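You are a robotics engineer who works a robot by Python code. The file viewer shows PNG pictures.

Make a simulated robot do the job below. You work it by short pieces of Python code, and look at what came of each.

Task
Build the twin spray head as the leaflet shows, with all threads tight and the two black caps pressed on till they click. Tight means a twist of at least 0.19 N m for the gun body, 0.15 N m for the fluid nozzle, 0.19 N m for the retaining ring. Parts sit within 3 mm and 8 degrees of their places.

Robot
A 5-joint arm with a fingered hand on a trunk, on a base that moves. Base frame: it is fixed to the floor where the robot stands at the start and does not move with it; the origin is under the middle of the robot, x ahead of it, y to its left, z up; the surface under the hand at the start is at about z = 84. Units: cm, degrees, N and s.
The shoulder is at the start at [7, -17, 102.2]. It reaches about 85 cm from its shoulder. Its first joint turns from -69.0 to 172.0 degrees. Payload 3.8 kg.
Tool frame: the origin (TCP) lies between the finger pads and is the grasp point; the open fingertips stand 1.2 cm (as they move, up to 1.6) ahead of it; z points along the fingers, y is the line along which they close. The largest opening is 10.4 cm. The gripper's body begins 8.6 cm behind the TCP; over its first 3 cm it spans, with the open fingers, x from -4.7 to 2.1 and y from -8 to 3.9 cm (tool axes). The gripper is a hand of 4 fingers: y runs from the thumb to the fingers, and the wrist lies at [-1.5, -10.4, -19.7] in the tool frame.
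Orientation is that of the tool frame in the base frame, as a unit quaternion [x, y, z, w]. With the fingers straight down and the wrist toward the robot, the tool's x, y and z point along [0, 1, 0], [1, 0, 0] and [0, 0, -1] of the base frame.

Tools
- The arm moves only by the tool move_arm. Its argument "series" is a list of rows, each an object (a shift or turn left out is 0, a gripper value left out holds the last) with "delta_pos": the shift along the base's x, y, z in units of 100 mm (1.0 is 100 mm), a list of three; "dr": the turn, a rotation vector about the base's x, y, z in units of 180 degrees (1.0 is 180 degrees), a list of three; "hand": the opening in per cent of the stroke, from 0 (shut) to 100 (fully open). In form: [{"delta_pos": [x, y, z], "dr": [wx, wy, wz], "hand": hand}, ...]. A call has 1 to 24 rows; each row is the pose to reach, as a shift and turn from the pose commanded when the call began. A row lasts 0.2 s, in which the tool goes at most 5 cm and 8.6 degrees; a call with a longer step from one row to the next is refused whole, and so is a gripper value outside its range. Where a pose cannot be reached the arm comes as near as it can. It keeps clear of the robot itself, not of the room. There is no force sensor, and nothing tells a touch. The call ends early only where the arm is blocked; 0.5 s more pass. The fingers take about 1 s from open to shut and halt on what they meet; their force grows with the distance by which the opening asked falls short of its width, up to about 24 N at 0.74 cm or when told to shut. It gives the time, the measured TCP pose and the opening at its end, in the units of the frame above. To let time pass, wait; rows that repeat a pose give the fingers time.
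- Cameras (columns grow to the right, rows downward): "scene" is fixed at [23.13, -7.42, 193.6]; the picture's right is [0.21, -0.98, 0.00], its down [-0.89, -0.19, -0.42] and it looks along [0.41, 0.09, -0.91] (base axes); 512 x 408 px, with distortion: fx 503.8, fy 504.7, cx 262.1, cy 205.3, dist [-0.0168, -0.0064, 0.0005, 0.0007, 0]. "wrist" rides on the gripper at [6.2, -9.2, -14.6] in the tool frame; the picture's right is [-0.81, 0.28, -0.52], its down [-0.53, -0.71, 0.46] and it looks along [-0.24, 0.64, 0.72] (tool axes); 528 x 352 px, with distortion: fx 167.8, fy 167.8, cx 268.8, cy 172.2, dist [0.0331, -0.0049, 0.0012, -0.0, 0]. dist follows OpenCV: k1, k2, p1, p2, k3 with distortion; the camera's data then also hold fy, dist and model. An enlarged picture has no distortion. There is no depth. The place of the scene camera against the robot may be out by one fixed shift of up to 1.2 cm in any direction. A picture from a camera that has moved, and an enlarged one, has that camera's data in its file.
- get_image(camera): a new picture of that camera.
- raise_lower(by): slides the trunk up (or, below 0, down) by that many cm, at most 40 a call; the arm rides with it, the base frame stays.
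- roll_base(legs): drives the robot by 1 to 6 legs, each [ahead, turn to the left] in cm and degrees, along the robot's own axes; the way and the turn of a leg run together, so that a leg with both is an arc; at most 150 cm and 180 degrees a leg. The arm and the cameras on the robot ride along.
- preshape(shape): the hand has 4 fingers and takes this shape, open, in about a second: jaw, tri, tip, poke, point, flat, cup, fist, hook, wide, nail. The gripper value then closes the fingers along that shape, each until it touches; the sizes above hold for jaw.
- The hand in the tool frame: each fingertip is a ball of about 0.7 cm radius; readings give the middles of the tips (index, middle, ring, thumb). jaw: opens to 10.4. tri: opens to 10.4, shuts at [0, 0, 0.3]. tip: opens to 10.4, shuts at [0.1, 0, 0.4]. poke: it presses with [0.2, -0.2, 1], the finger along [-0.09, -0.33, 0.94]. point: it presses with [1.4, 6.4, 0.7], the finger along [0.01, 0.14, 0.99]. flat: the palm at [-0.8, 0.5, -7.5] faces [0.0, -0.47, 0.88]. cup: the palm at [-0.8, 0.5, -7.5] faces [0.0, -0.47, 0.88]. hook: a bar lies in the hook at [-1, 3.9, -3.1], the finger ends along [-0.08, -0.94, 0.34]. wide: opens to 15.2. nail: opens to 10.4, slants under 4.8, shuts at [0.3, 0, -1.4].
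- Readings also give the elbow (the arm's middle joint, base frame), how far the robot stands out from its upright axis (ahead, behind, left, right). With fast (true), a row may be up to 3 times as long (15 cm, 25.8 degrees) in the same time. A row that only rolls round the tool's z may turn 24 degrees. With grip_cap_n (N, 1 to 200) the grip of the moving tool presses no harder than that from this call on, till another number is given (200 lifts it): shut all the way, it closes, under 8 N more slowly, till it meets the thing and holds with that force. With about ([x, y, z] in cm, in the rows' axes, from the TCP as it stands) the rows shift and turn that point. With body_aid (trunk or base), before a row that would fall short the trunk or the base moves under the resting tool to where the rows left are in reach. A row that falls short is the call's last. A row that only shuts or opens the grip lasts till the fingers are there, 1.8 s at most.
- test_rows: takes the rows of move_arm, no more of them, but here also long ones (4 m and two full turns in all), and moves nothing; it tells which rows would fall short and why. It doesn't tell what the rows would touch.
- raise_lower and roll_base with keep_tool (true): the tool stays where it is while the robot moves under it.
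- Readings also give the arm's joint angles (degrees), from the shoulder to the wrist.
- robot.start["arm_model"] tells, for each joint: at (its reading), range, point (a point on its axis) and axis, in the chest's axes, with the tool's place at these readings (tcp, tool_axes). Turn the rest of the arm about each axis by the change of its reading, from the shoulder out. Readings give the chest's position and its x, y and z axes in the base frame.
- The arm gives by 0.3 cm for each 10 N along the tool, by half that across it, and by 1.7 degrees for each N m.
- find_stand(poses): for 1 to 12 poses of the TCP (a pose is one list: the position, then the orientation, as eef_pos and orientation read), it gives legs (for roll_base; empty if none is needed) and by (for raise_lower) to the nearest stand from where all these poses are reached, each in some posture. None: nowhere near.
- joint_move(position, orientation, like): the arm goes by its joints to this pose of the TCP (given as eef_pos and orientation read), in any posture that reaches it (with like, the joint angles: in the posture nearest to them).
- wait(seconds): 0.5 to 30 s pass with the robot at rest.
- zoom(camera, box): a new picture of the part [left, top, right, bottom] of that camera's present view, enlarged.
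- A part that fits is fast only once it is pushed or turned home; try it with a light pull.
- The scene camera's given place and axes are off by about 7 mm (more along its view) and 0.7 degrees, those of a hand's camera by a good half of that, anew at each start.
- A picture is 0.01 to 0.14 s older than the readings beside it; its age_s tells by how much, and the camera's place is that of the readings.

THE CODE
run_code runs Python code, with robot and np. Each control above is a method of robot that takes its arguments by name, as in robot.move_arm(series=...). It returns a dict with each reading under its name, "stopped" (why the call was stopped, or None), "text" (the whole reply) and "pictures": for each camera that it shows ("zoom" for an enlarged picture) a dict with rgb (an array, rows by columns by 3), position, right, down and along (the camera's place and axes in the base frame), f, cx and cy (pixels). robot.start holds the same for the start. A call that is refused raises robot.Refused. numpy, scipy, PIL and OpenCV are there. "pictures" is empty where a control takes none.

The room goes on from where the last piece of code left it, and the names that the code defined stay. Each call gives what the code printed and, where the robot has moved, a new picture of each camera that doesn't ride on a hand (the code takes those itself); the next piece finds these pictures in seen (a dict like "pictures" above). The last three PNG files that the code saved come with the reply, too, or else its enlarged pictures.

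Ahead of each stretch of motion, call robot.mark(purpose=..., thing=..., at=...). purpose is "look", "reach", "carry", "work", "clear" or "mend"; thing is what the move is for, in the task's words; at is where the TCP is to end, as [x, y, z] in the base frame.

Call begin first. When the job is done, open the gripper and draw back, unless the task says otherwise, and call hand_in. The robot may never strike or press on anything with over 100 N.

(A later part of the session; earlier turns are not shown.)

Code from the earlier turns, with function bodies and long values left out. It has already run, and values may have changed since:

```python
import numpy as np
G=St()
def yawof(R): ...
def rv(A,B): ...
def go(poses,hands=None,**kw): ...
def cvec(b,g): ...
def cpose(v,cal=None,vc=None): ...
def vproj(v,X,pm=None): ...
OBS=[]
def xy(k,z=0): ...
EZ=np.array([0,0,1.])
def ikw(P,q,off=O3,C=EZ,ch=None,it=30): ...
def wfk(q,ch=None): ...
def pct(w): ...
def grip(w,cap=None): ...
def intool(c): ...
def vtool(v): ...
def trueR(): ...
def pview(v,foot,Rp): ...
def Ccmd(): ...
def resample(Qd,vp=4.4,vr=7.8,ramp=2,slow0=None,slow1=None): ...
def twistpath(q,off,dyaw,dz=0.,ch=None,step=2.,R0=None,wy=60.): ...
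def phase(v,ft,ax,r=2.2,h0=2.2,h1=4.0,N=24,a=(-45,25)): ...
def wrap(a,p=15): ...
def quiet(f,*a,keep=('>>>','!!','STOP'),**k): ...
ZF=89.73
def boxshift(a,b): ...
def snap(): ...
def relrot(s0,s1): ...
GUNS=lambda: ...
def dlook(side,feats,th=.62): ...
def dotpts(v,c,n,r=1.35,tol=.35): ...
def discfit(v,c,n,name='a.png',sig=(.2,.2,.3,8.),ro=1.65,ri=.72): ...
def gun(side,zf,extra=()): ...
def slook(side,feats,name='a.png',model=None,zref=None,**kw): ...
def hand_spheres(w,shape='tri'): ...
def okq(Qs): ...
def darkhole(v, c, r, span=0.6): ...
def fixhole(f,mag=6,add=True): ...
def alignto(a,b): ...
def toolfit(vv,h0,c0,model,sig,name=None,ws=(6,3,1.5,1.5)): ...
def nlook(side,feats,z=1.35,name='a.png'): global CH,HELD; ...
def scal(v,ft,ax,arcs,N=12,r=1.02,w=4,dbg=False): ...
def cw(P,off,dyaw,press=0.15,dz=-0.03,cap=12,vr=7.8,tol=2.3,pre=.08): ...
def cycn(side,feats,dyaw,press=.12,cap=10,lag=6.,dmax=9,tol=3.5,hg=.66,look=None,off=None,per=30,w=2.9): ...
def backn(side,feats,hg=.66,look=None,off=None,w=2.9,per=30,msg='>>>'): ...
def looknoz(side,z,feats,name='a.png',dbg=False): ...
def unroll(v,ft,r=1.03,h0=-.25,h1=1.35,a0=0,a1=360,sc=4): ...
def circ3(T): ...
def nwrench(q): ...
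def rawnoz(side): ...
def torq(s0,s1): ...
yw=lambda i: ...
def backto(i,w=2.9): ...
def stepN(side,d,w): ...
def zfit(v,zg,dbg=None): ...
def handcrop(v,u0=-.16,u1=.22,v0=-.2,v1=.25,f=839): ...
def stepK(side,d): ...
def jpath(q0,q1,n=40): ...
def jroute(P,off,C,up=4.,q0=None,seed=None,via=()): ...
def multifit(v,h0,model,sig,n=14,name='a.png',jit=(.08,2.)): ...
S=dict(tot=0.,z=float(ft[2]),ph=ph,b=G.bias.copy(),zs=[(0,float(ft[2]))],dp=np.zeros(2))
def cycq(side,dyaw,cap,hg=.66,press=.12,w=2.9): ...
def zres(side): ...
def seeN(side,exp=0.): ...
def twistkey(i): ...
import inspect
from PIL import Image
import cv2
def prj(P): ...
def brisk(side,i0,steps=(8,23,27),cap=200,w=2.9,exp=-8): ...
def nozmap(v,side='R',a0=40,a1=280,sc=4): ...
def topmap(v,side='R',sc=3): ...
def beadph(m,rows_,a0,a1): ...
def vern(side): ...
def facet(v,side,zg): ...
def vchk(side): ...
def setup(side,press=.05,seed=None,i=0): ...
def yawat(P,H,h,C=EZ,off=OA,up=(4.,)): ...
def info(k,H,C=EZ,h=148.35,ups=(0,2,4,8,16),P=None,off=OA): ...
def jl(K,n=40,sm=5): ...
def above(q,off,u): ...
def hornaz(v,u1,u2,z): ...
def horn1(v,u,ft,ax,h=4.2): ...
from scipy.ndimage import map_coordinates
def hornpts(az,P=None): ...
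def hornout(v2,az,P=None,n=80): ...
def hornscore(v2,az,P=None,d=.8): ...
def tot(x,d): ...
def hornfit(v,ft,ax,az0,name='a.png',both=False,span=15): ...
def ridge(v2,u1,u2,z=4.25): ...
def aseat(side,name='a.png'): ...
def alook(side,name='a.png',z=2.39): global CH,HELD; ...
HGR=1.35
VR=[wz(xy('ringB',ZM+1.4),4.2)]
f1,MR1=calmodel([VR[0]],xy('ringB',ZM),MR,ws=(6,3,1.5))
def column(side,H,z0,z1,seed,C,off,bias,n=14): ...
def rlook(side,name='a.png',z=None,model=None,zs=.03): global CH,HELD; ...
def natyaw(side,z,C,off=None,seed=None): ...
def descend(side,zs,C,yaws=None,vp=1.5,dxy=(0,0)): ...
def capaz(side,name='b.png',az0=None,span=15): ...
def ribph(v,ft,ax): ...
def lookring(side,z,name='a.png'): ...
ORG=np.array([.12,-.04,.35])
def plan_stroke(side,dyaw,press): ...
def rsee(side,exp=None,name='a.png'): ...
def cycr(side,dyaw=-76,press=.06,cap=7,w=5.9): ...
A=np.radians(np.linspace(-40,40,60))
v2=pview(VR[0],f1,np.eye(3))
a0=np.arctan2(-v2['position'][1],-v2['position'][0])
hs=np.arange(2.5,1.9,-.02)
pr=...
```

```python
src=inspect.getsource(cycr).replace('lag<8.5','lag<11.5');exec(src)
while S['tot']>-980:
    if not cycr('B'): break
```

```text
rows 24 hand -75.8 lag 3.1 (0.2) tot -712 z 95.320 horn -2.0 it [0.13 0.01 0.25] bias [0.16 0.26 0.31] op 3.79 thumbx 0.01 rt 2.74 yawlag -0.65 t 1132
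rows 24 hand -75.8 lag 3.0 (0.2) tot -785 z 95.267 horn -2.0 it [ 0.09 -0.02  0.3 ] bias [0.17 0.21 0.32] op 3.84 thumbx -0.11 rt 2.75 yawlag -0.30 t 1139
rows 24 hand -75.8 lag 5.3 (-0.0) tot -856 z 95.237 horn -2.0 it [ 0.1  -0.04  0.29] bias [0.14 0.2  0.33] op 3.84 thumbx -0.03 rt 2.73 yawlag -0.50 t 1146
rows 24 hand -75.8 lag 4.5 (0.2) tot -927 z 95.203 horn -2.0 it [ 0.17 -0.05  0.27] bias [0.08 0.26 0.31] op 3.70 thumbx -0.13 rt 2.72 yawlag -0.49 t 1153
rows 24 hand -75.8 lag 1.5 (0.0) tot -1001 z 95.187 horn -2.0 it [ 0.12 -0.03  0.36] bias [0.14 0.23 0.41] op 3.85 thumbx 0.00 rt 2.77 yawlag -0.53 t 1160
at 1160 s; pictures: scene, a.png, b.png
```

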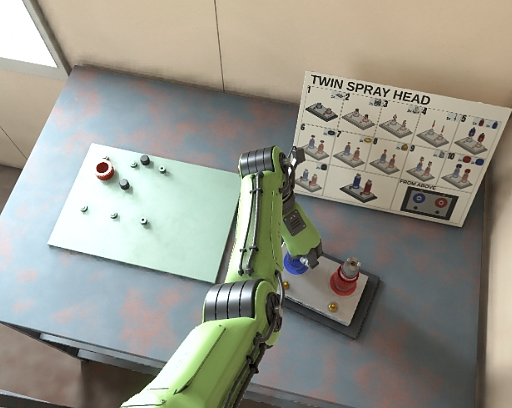

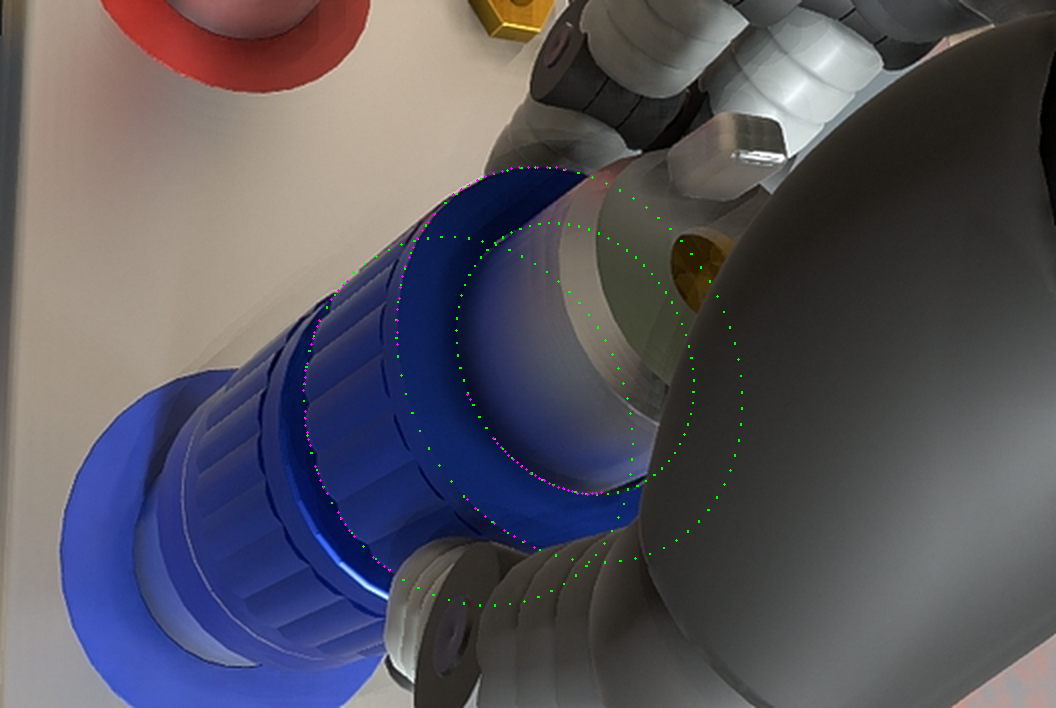

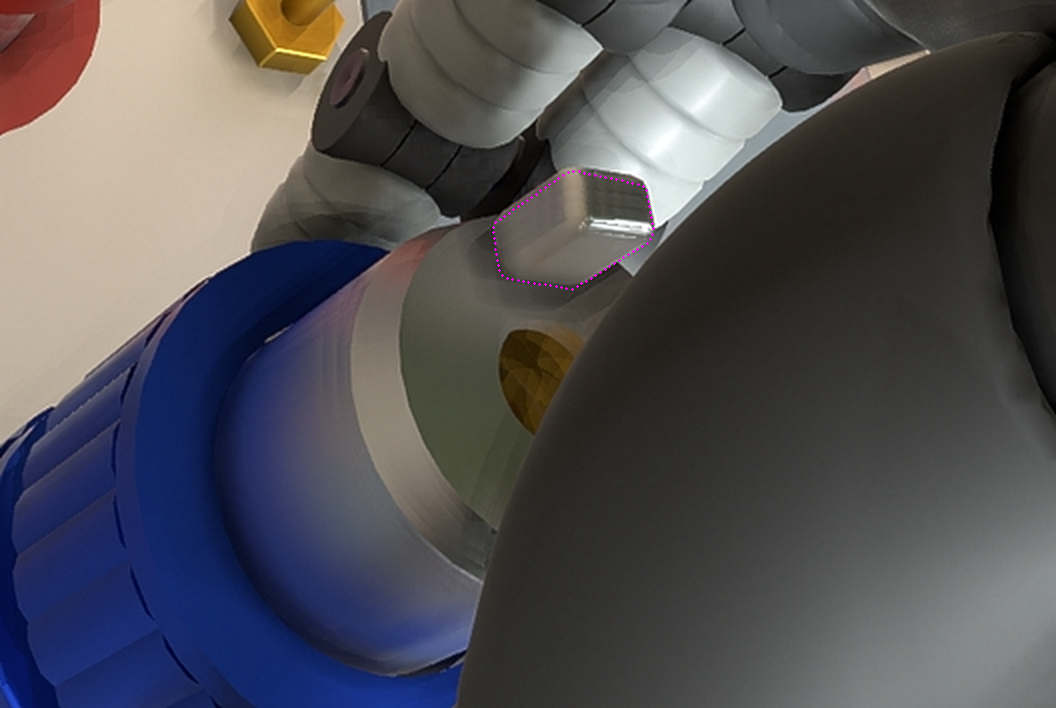

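```python
def seg(side,d,new=False,cap=7,press=.06,w=5.9,lagexp=None):
    P=[];Hd=[]
    if new:
        q0,Qd,res=plan_stroke(side,-78,press)
        Qb=G.tw[::-1];Qb=Qb+(q0-Qb[-1])*np.linspace(0,1,len(Qb))[:,None]**.5;Qb=resample(Qb,vr=8.45,ramp=1)
        P=[G.cmd]+[wfk(q) for q in Qb];Hd=[pct(w)]*len(P);P+=[P[-1]];Hd+=[0];G.twf=Qd;G.tw0=q0;S['i']=0
    i0=S['i'];i1=min(i0+d,len(G.twf)-1);Qs=resample(G.twf[i0:i1+1],vr=8.0,ramp=1);P+=[wfk(q) for q in Qs];Hd+=[0]*len(Qs)
    ok=go(P,Hd,grip_cap_n=cap);G.qc=Qs[-1].copy();G.tw=G.twf[:i1+1];S['i']=i1
    hand=yawof(wfk(G.twf[i1])[1])-yawof(wfk(G.twf[i0])[1]);S['z']+=hand/360*.15
    ft,ax,ph,seen_=rsee(side);le=(4.5 if lagexp is None else lagexp);lag=wrap(ph[1]-S['ph']-hand-le,15)+le;S['ph']=ph[1];S['tot']+=hand+lag;S['z']=.5*S['z']+.5*float(ft[2]);S['zs'].append((S['tot'],float(ft[2])))
    it=intool(ft+ax*HGR);T=np.array(G.st['fingertips'])[[0,1,3]];yl=(rv(trueR(),G.cmd[1])[2]+rv(G.R,G.cmd[1])[2])/2
    print('i %d hand %.1f lag %.1f (%.1f) tot %.0f z %.3f horn %.1f it %s bias %s op %.2f thumbx %.2f rt %.2f yawlag %.2f t %.0f'%(i1,hand,lag,wrap(ph[0][0]-ph[1]-7.9,15),S['tot'],ft[2],S['hn'],it.round(2),G.bias.round(2),G.st['opening'],T[2,0],circ3(T)[1],yl,G.st['time_s']))
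    return ok and seen_ and abs(S['hn'])<5.5 and lag<8 and circ3(T)[1]>2.6 and T[2,0]>-.25
while S['tot']>-1340:
    if not seg('B',38,new=True): break
    if not seg('B',38): break
```

```text
i 38 hand -38.0 lag 2.6 (0.3) tot -1036 z 95.163 horn -0.5 it [ 0.11 -0.12  0.35] bias [0.13 0.16 0.38] op 3.74 thumbx -0.03 rt 2.77 yawlag -0.45 t 1166
i 76 hand -38.0 lag 9.7 (0.1) tot -1065 z 95.164 horn -1.5 it [ 0.08 -0.02  0.36] bias [0.15 0.19 0.42] op 3.78 thumbx -0.23 rt 2.80 yawlag -0.19 t 1168
at 1168 s; pictures: scene, a.png, b.png
```

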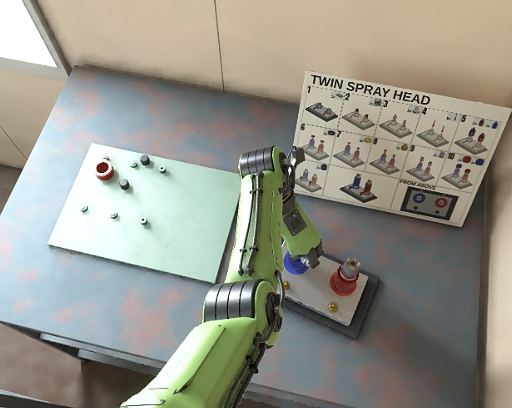

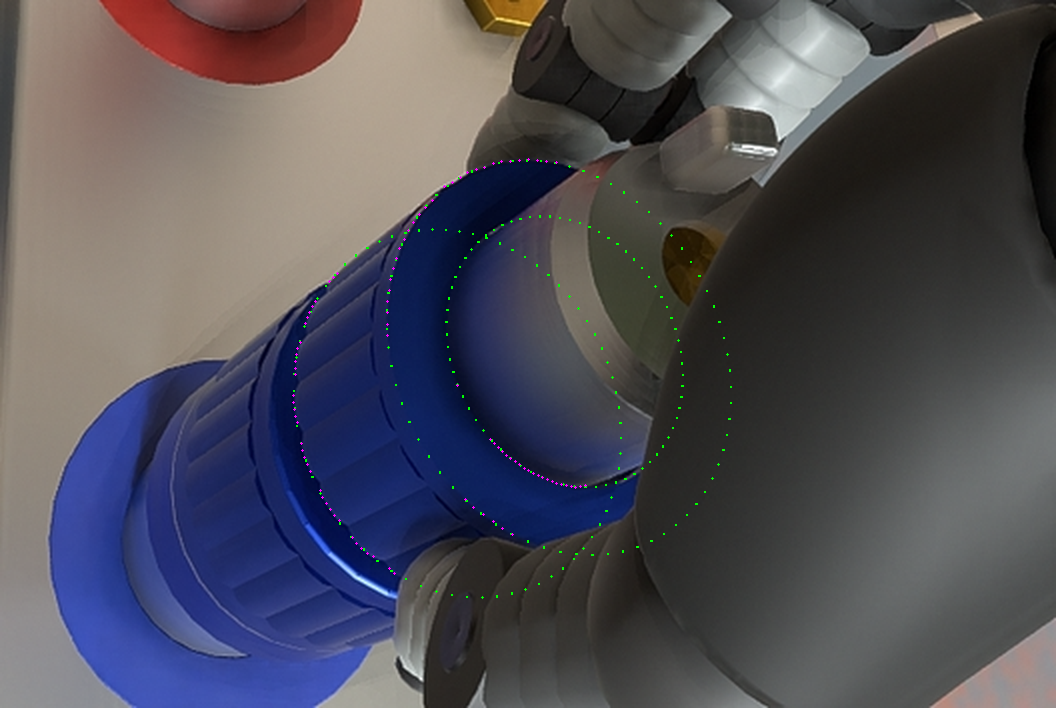

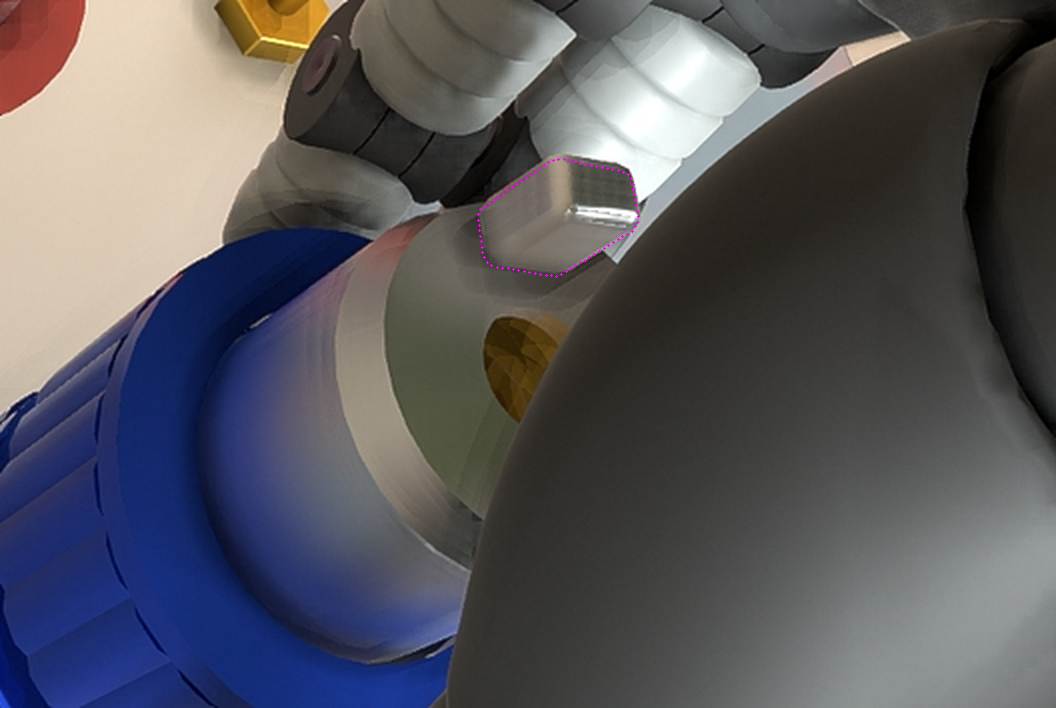

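```python
s0=snap();grip(pct(5.9));s1=snap();W=torq(s0,s1)
ft,ax,ph,ok=rsee('B');print(ph,wrap(ph[1]-S['ph'],15),S['hn'],ft[2]);S['tot']+=wrap(ph[1]-S['ph'],15);S['ph']=ph[1]
```

```text
opening 5.83 [[0.82, 3.69, 0.4], [-0.92, 3.62, 0.39], [-2.47, -0.69, -5.56], [0.03, -3.68, 0.38]]
rot [ 0.066  0.098 -0.188] +- [0.008 0.006 0.004] tcp shift [ 0.13  -0.009 -0.02 ] inl [33, 8, 33, 42, 15, 41, 39, 42] of 264 | readings [ 0.    0.   -0.25] [-0.03  0.07 -0.2 ] [ 0.16 -0.15 -0.04]
wrench on hand [-8.636  0.601  0.672 -0.039 -0.058  0.11 ] proj [-8.654  0.595  0.68  -0.031 -0.062  0.109] F tool [-6.9  5.2 -0.8] n [ 0.88 -0.44 -0.18]
((np.float64(12.6), np.float64(0.65)), np.float64(4.7), np.float64(0.158), np.float64(2.12)) 0.20000000000000018 -1.4999650329661733 95.13188737720841
at 1169 s; pictures: scene, a.png, b.png
```

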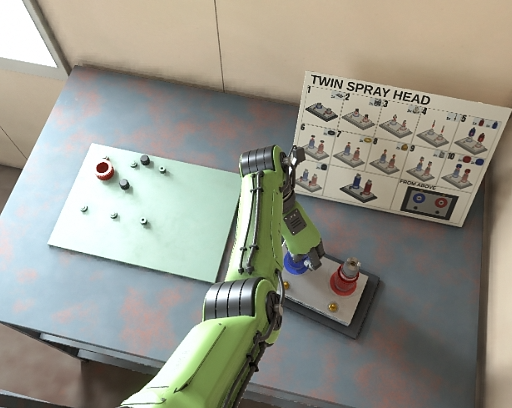

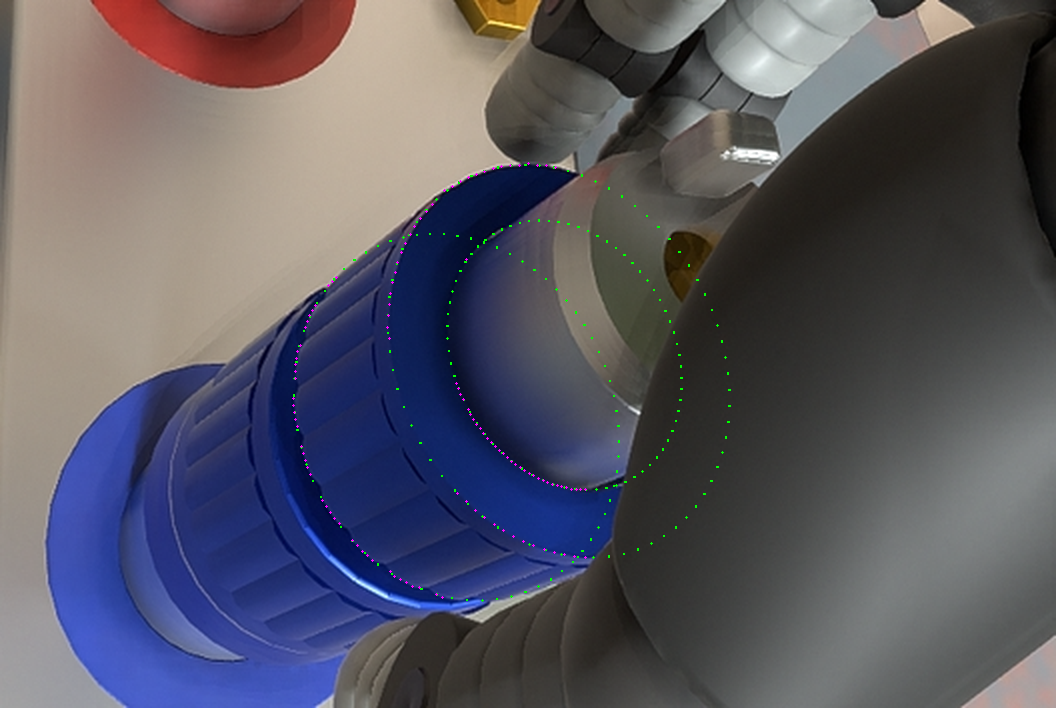

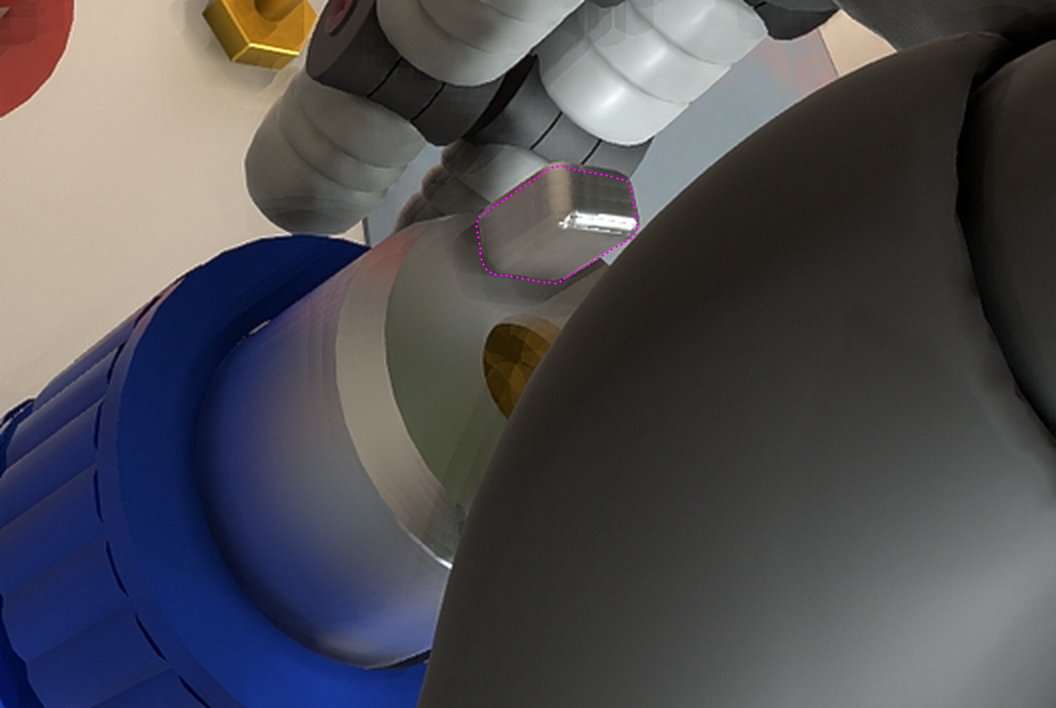

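```python
def finish_seg(side,d,i0=None,cap=14,w=5.9):
    P=[];Hd=[]
    if i0 is not None:
        Qb=resample(G.twf[i0:S['i']+1][::-1],vr=8.3,ramp=1);P=[wfk(q) for q in Qb];Hd=[pct(w)]*len(P);P+=[P[-1]];Hd+=[0];S['i']=i0
    i0=S['i'];i1=min(i0+d,len(G.twf)-1);n=max(2,int(np.ceil(d/5.5)));Qs=[G.twf[int(round(i0+(i1-i0)*(j+1)/n))] for j in range(n)];P+=[wfk(q) for q in Qs];Hd+=[0]*n
    ok=go(P,Hd,grip_cap_n=cap);G.qc=Qs[-1].copy();G.tw=G.twf[:i1+1];S['i']=i1;hand=i0-i1
    ft,ax,ph,seen_=rsee(side);adv=wrap(ph[1]-S['ph']-hand/2,15)+hand/2;S['ph']=ph[1];S['tot']+=adv
    it=intool(ft+ax*HGR);T=np.array(G.st['fingertips'])[[0,1,3]];yl=(rv(trueR(),G.cmd[1])[2]+rv(G.R,G.cmd[1])[2])/2
    bp=phase(G.vr,xy(side,ZF),EZ)
    print('i %d hand %.1f adv %.1f (%.1f) tot %.0f z %.3f horn %.1f body %s it %s bias %s op %.2f tipsx %s rt %.2f yawlag %.2f t %.0f'%(i1,hand,adv,wrap(ph[0][0]-ph[1]-7.9,15),S['tot'],ft[2],S['hn'],bp,it.round(2),G.bias.round(2),G.st['opening'],T[:,0],circ3(T)[1],yl,G.st['time_s']),seen_)
print(phase(G.vr,xy('B',ZF),EZ))
finish_seg('B',12,i0=24)
```

```text
(np.float64(13.6), np.float64(0.51))
i 36 hand -12.0 adv -2.4 (0.6) tot -1067 z 95.121 horn -0.5 body (np.float64(13.6), np.float64(0.47)) it [ 0.02 -0.11  0.28] bias [0.22 0.18 0.28] op 3.64 tipsx [ 0.96 -0.83 -0.26] rt 2.67 yawlag 0.20 t 1173 True
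at 1173 s; pictures: scene, a.png, b.png
```

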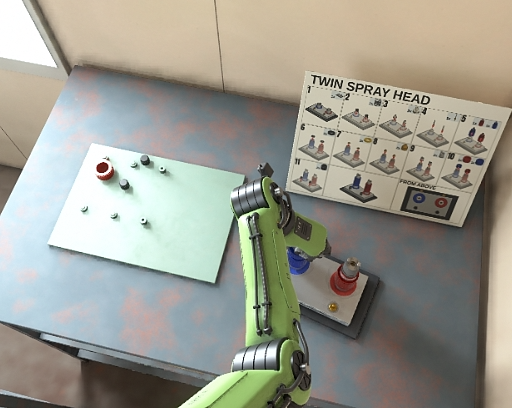

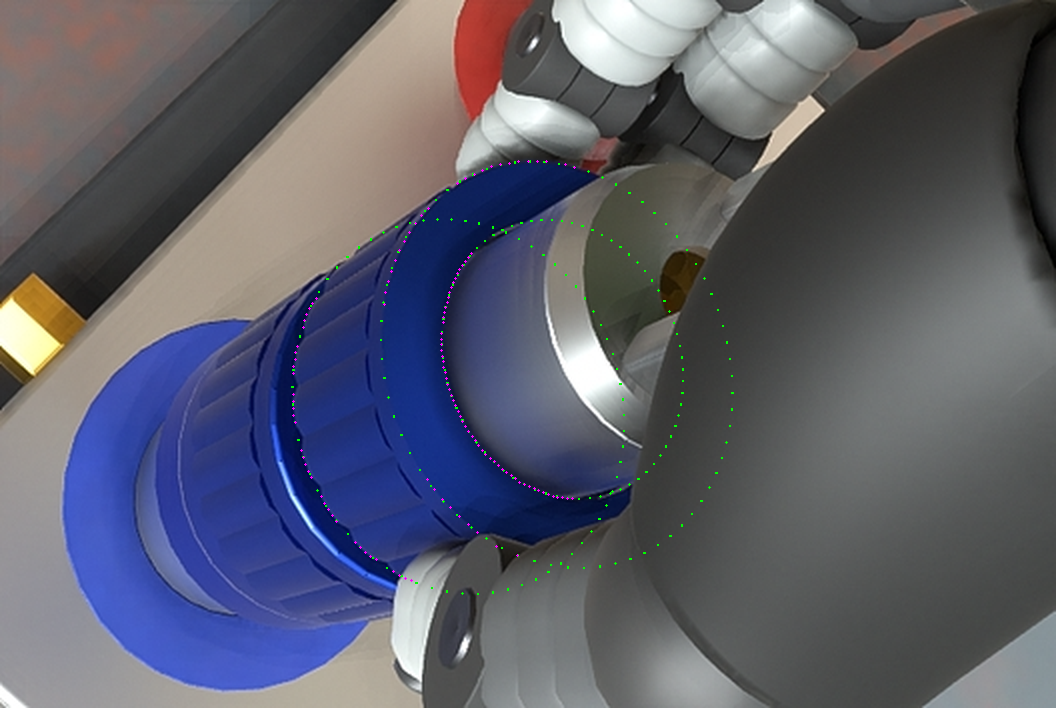

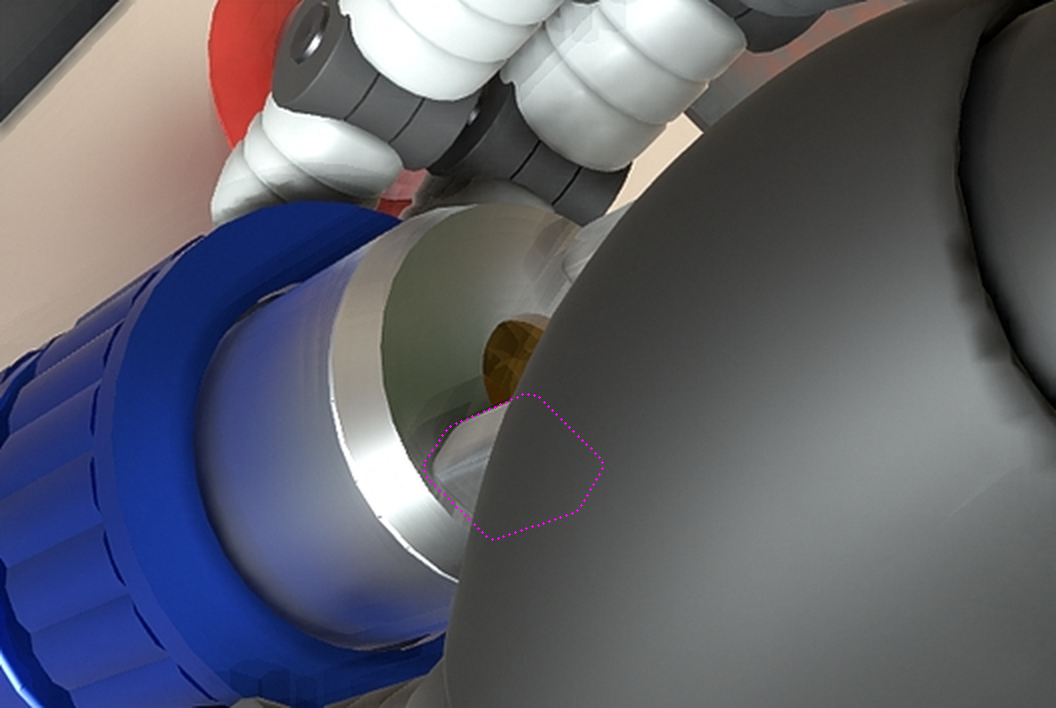

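```python
finish_seg('B',5)
s0=snap();grip(pct(5.9));s1=snap();W=torq(s0,s1)
ft,ax,ph,ok=rsee('B');print(ph,wrap(ph[1]-S['ph'],15),S['hn'],ft[2],phase(G.vr,xy('B',ZF),EZ),ok);S['tot']+=wrap(ph[1]-S['ph'],15);S['ph']=ph[1]
```

```text
i 41 hand -5.0 adv -3.1 (0.3) tot -1070 z 95.127 horn -0.5 body (np.float64(13.5), np.float64(0.46)) it [ 0.17 -0.14  0.28] bias [0.04 0.16 0.28] op 3.64 tipsx [ 0.89 -0.87 -0.23] rt 2.64 yawlag -0.11 t 1174 True
opening 5.81 [[0.93, 3.58, 0.38], [-0.87, 3.63, 0.38], [-2.47, -0.67, -5.57], [-0.05, -3.76, 0.37]]
rot [ 0.053 -0.068 -0.376] +- [0.014 0.014 0.006] tcp shift [ 0.089 -0.004 -0.011] inl [20, 16, 0, 29, 35, 40, 41, 24] of 222 | readings [-0.    0.03 -0.57] [ 0.09 -0.01 -0.41] [ 0.09  0.08 -0.03]
wrench on hand [-5.947  0.272  0.362 -0.031  0.04   0.221] proj [-5.981  0.226  0.389  0.002  0.038  0.22 ] F tool [-6.   0.4 -0.4] n [-1.    0.06  0.04]
((np.float64(7.4), np.float64(0.52)), np.float64(14.3), np.float64(0.142), np.float64(2.12)) 0.10000000000000142 -1.5000275912557868 95.15090967436657 (np.float64(13.3), np.float64(0.47)) True
at 1176 s; pictures: scene, a.png, b.png
```

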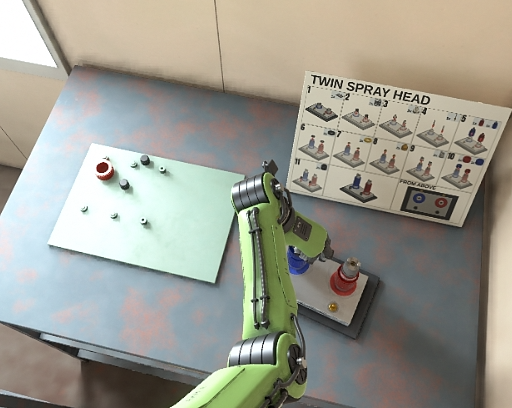

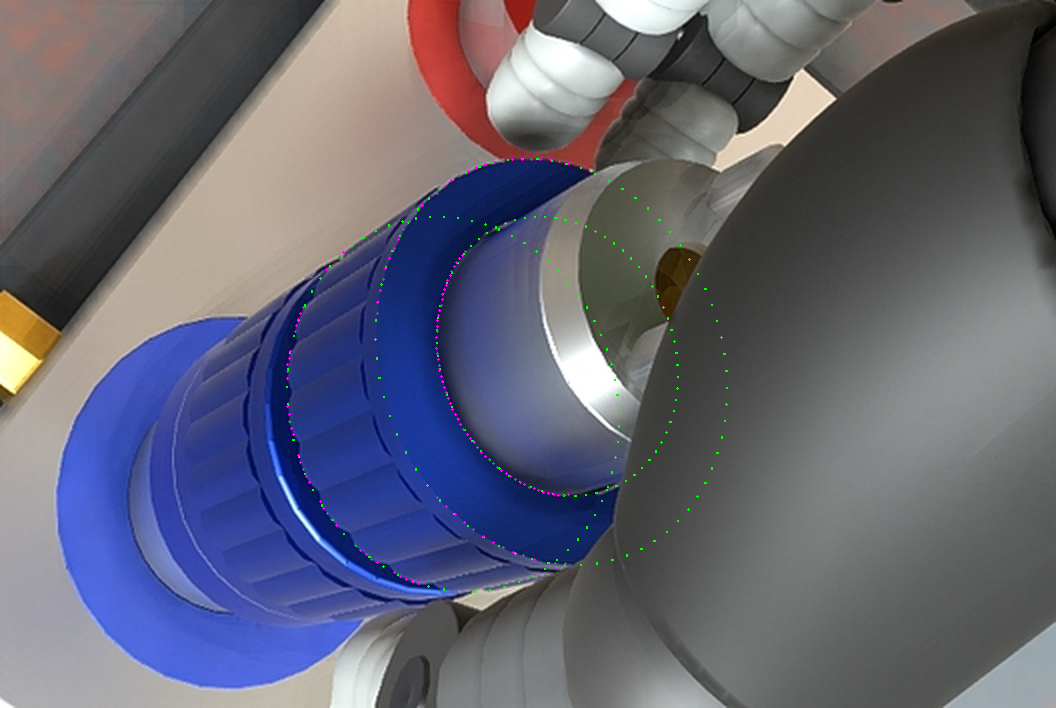

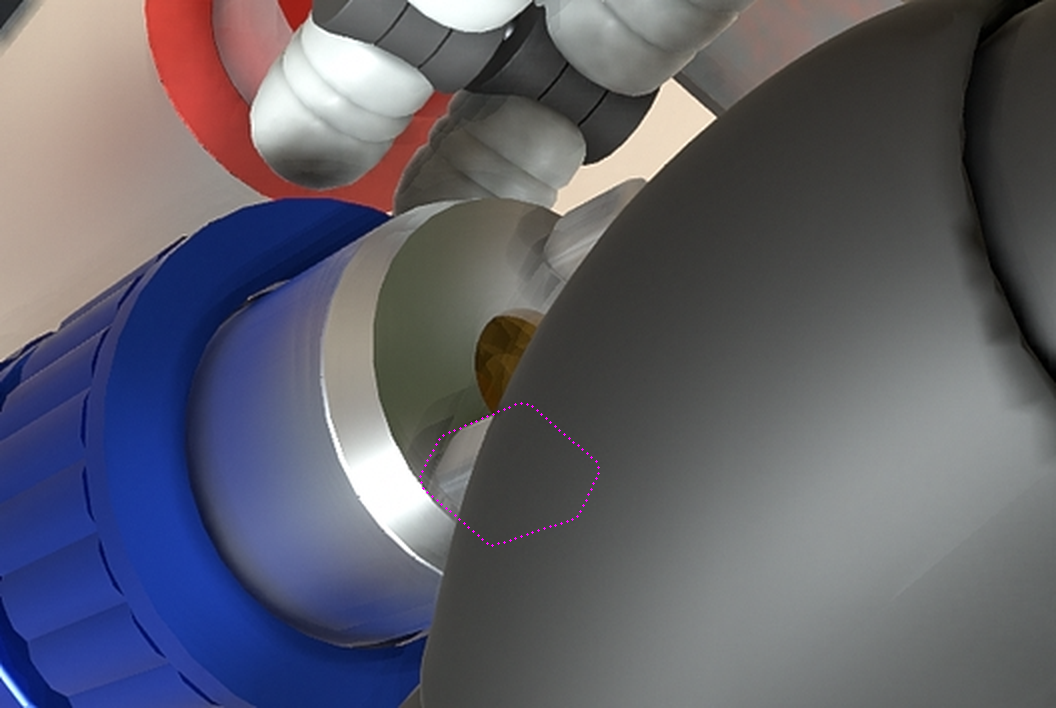

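```python
def finish_seg(side,d,i0=None,cap=14,w=5.9,close=False):
    P=[];Hd=[]
    if i0 is not None:
        Qb=resample(G.twf[i0:S['i']+1][::-1],vr=8.3,ramp=1);P=[wfk(q) for q in Qb];Hd=[pct(w)]*len(P);P+=[P[-1]];Hd+=[0];S['i']=i0
    elif close: P=[G.cmd];Hd=[0]
    i0=S['i'];i1=min(i0+d,len(G.twf)-1);n=max(2,int(np.ceil(d/5.5)));Qs=[G.twf[int(round(i0+(i1-i0)*(j+1)/n))] for j in range(n)];P+=[wfk(q) for q in Qs];Hd+=[0]*n
    ok=go(P,Hd,grip_cap_n=cap);G.qc=Qs[-1].copy();G.tw=G.twf[:i1+1];S['i']=i1;hand=i0-i1
    ft,ax,ph,seen_=rsee(side);adv=wrap(ph[1]-S['ph']-hand/2.5,15)+hand/2.5;S['ph']=ph[1];S['tot']+=adv
    it=intool(ft+ax*HGR);T=np.array(G.st['fingertips'])[[0,1,3]];yl=(rv(trueR(),G.cmd[1])[2]+rv(G.R,G.cmd[1])[2])/2
    bp=phase(G.vr,xy(side,ZF),EZ)
    print('i %d hand %.1f adv %.1f (%.1f) tot %.0f z %.3f horn %.1f body %s it %s bias %s op %.2f tipsx %s rt %.2f yawlag %.2f t %.0f'%(i1,hand,adv,wrap(ph[0][0]-ph[1]-7.9,15),S['tot'],ft[2],S['hn'],bp,it.round(2),G.bias.round(2),G.st['opening'],T[:,0],circ3(T)[1],yl,G.st['time_s']),seen_)
finish_seg('B',17,cap=18,close=True)
```

```text
i 58 hand -17.0 adv -2.8 (0.3) tot -1073 z 95.168 horn 3.5 body (np.float64(13.5), np.float64(0.56)) it [-0.08 -0.12  0.26] bias [0.19 0.08 0.28] op 3.48 tipsx [ 0.93 -0.94 -0.46] rt 2.65 yawlag -0.03 t 1178 True
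at 1178 s; pictures: scene, a.png, b.png
```

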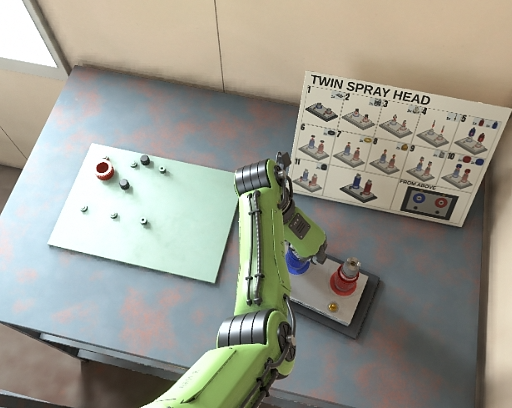

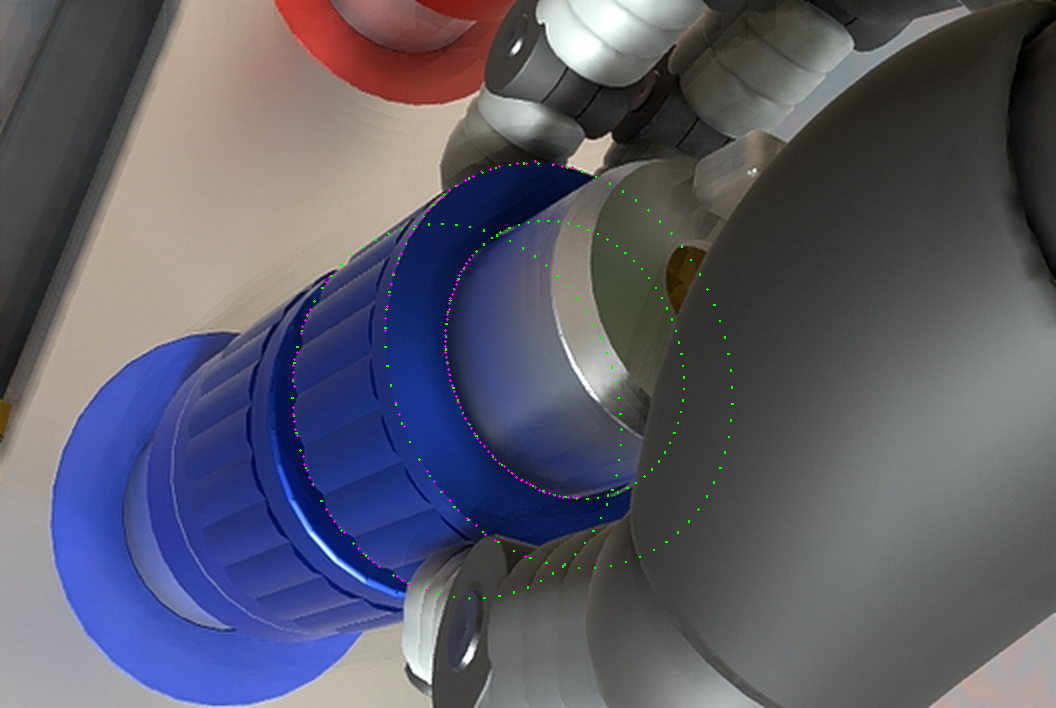

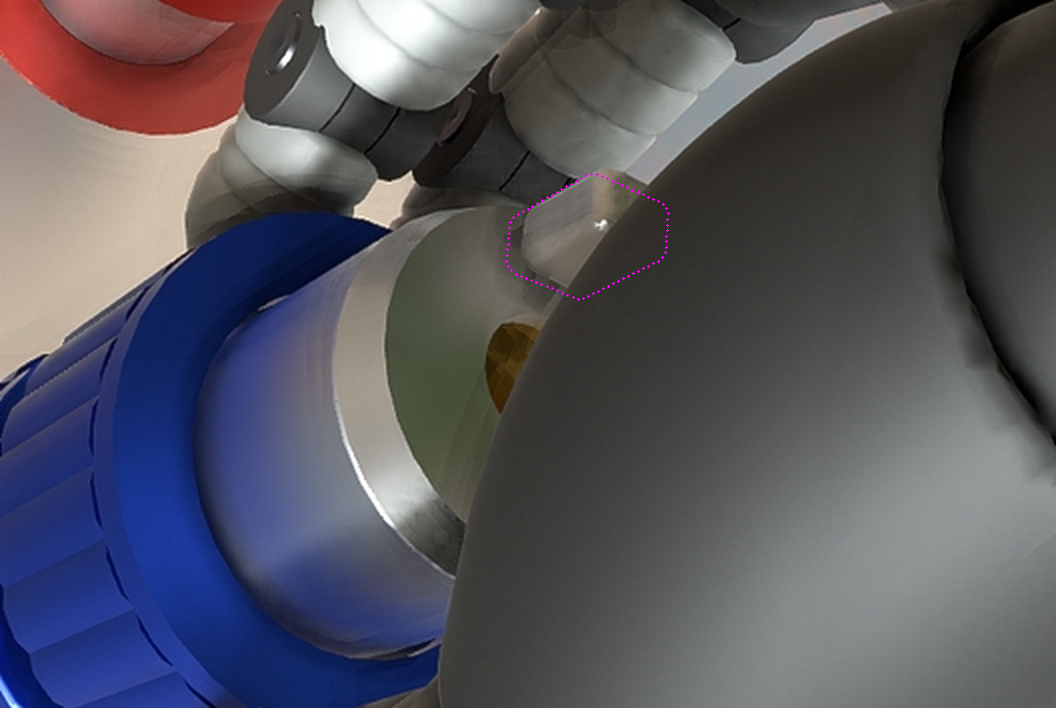

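```python
s0=snap();robot.mark(purpose='clear',thing='retaining ring',at=[float(x) for x in G.p+[0,0,6.2]]);grip(pct(5.9));s1=snap();W=torq(s0,s1)
ft,ax,ph,ok=rsee('B');print(ph,wrap(ph[1]-S['ph'],15),S['hn'],ft[2],phase(G.vr,xy('B',ZF),EZ),ok);S['tot']+=wrap(ph[1]-S['ph'],15);S['ph']=ph[1];print(S['tot'])
```

```text
opening 5.85 [[0.94, 3.7, 0.41], [-0.96, 3.55, 0.43], [-2.47, -0.71, -5.61], [-0.14, -3.78, 0.34]]
rot [-0.042  0.057 -0.47 ] +- [0.014 0.014 0.005] tcp shift [-0.083  0.001  0.061] inl [28, 13, 1, 32, 24, 43, 47, 27] of 216 | readings [-0.13 -0.08 -0.25] [-0.04  0.03 -0.29] [-0.06  0.01  0.01]
wrench on hand [ 5.521 -0.047 -2.022  0.025 -0.034  0.276] proj [ 5.564 -0.01  -2.045 -0.006 -0.027  0.28 ] F tool [ 5.2 -2.   2.1] n [-0.97  0.22  0.13]
((np.float64(4.3), np.float64(0.59)), np.float64(11.3), np.float64(0.135), np.float64(2.12)) -0.1999999999999993 3.00008597560182 95.14730716894582 (np.float64(13.7), np.float64(0.52)) True
-1073.0
at 1179 s; pictures: scene, a.png, b.png
```

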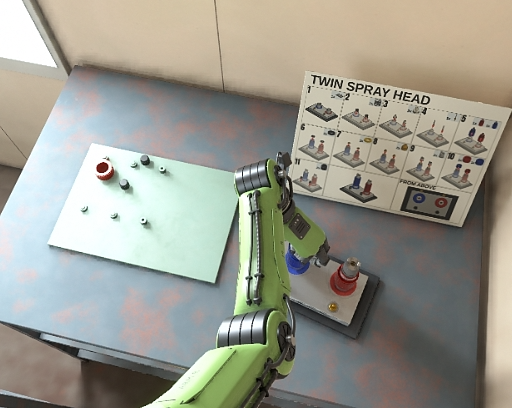

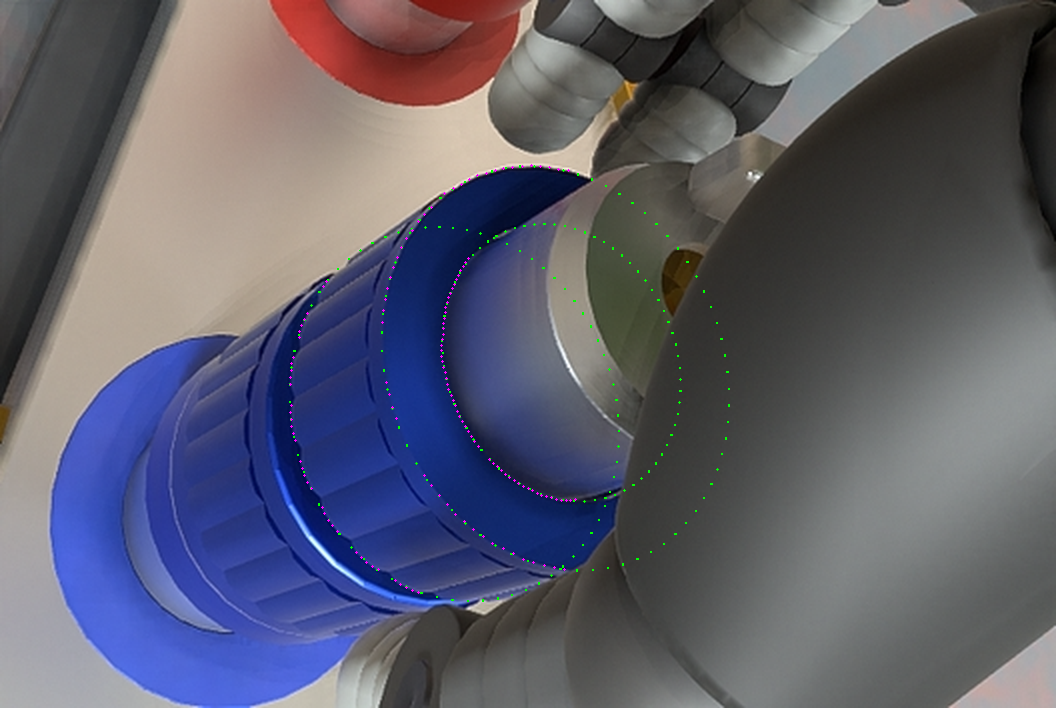

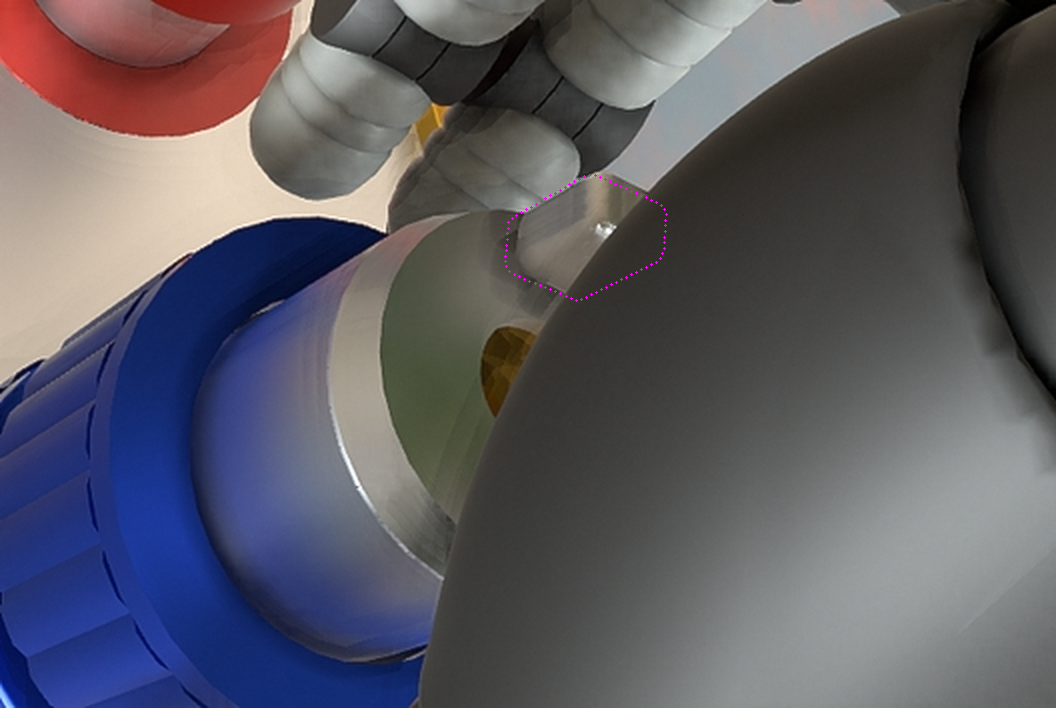

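```python
SRB=dict(S)
def viewsat(key): return [o['v'] for o in OBS if o['v']['key']==key]
def tipview(key,side):
    vs=viewsat(key);L=G.log[key-1]
    if not vs: return None
    v=[o['v'] for o in OBS if o['v']['key']==key and o['f']=='disc'+side];v=(v or vs)[0]
    p,R=vtool(v);im=np.ascontiguousarray(np.array(Image.fromarray(np.asarray(v['rgb']).astype('uint8')).resize((1056,708),Image.LANCZOS)))
    for t in np.array(L['fingertips'])[[0,1,3]]:
        X=p+R@t;u=vproj(v,X[None])[0]*2;rr=.5*v['f']*2/np.linalg.norm(X-cpose(v)[0]);cv2.circle(im,tuple(int(a) for a in u),int(rr),(0,255,0),1);cv2.circle(im,tuple(int(a) for a in u),2,(0,255,0),-1)
    u=vproj(v,xy(side,97.9)[None])[0]*2;x0=int(np.clip(u[0]-260,0,1056-520));y0=int(np.clip(u[1]-200,0,708-400));c=im[y0:y0+400,x0:x0+520].copy();cv2.putText(c,'%d %s'%(key,np.array(L['fingertips'])[[0,1,3],:2].ravel()),(5,20),0,.45,(255,255,255),1);return c
ims=[(k,tipview(k,s)) for k,s in((277,'B'),(281,'B'),(283,'B'),(287,'B'),(289,'B'),(290,'B'),(294,'B'),(296,'B'),(298,'B'),(306,'B'),(308,'B'),(362,'R'),(364,'R'),(367,'R'),(368,'R'),(369,'R'))]
print([k for k,i in ims if i is not None]);ims=[i for k,i in ims if i is not None]
while len(ims)%2: ims.append(ims[0]*0)
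rowsI=[np.hstack(ims[i:i+2]) for i in range(0,len(ims),2)]
Image.fromarray(np.vstack(rowsI[:3])).save('a.png')
if len(rowsI)>3: Image.fromarray(np.vstack(rowsI[3:6])).save('b.png')
```

```text
[277, 281, 283, 287, 289, 290, 294, 296, 298, 306, 308, 362, 364, 367, 368, 369]
at 1179 s; pictures: a.png, b.png
```

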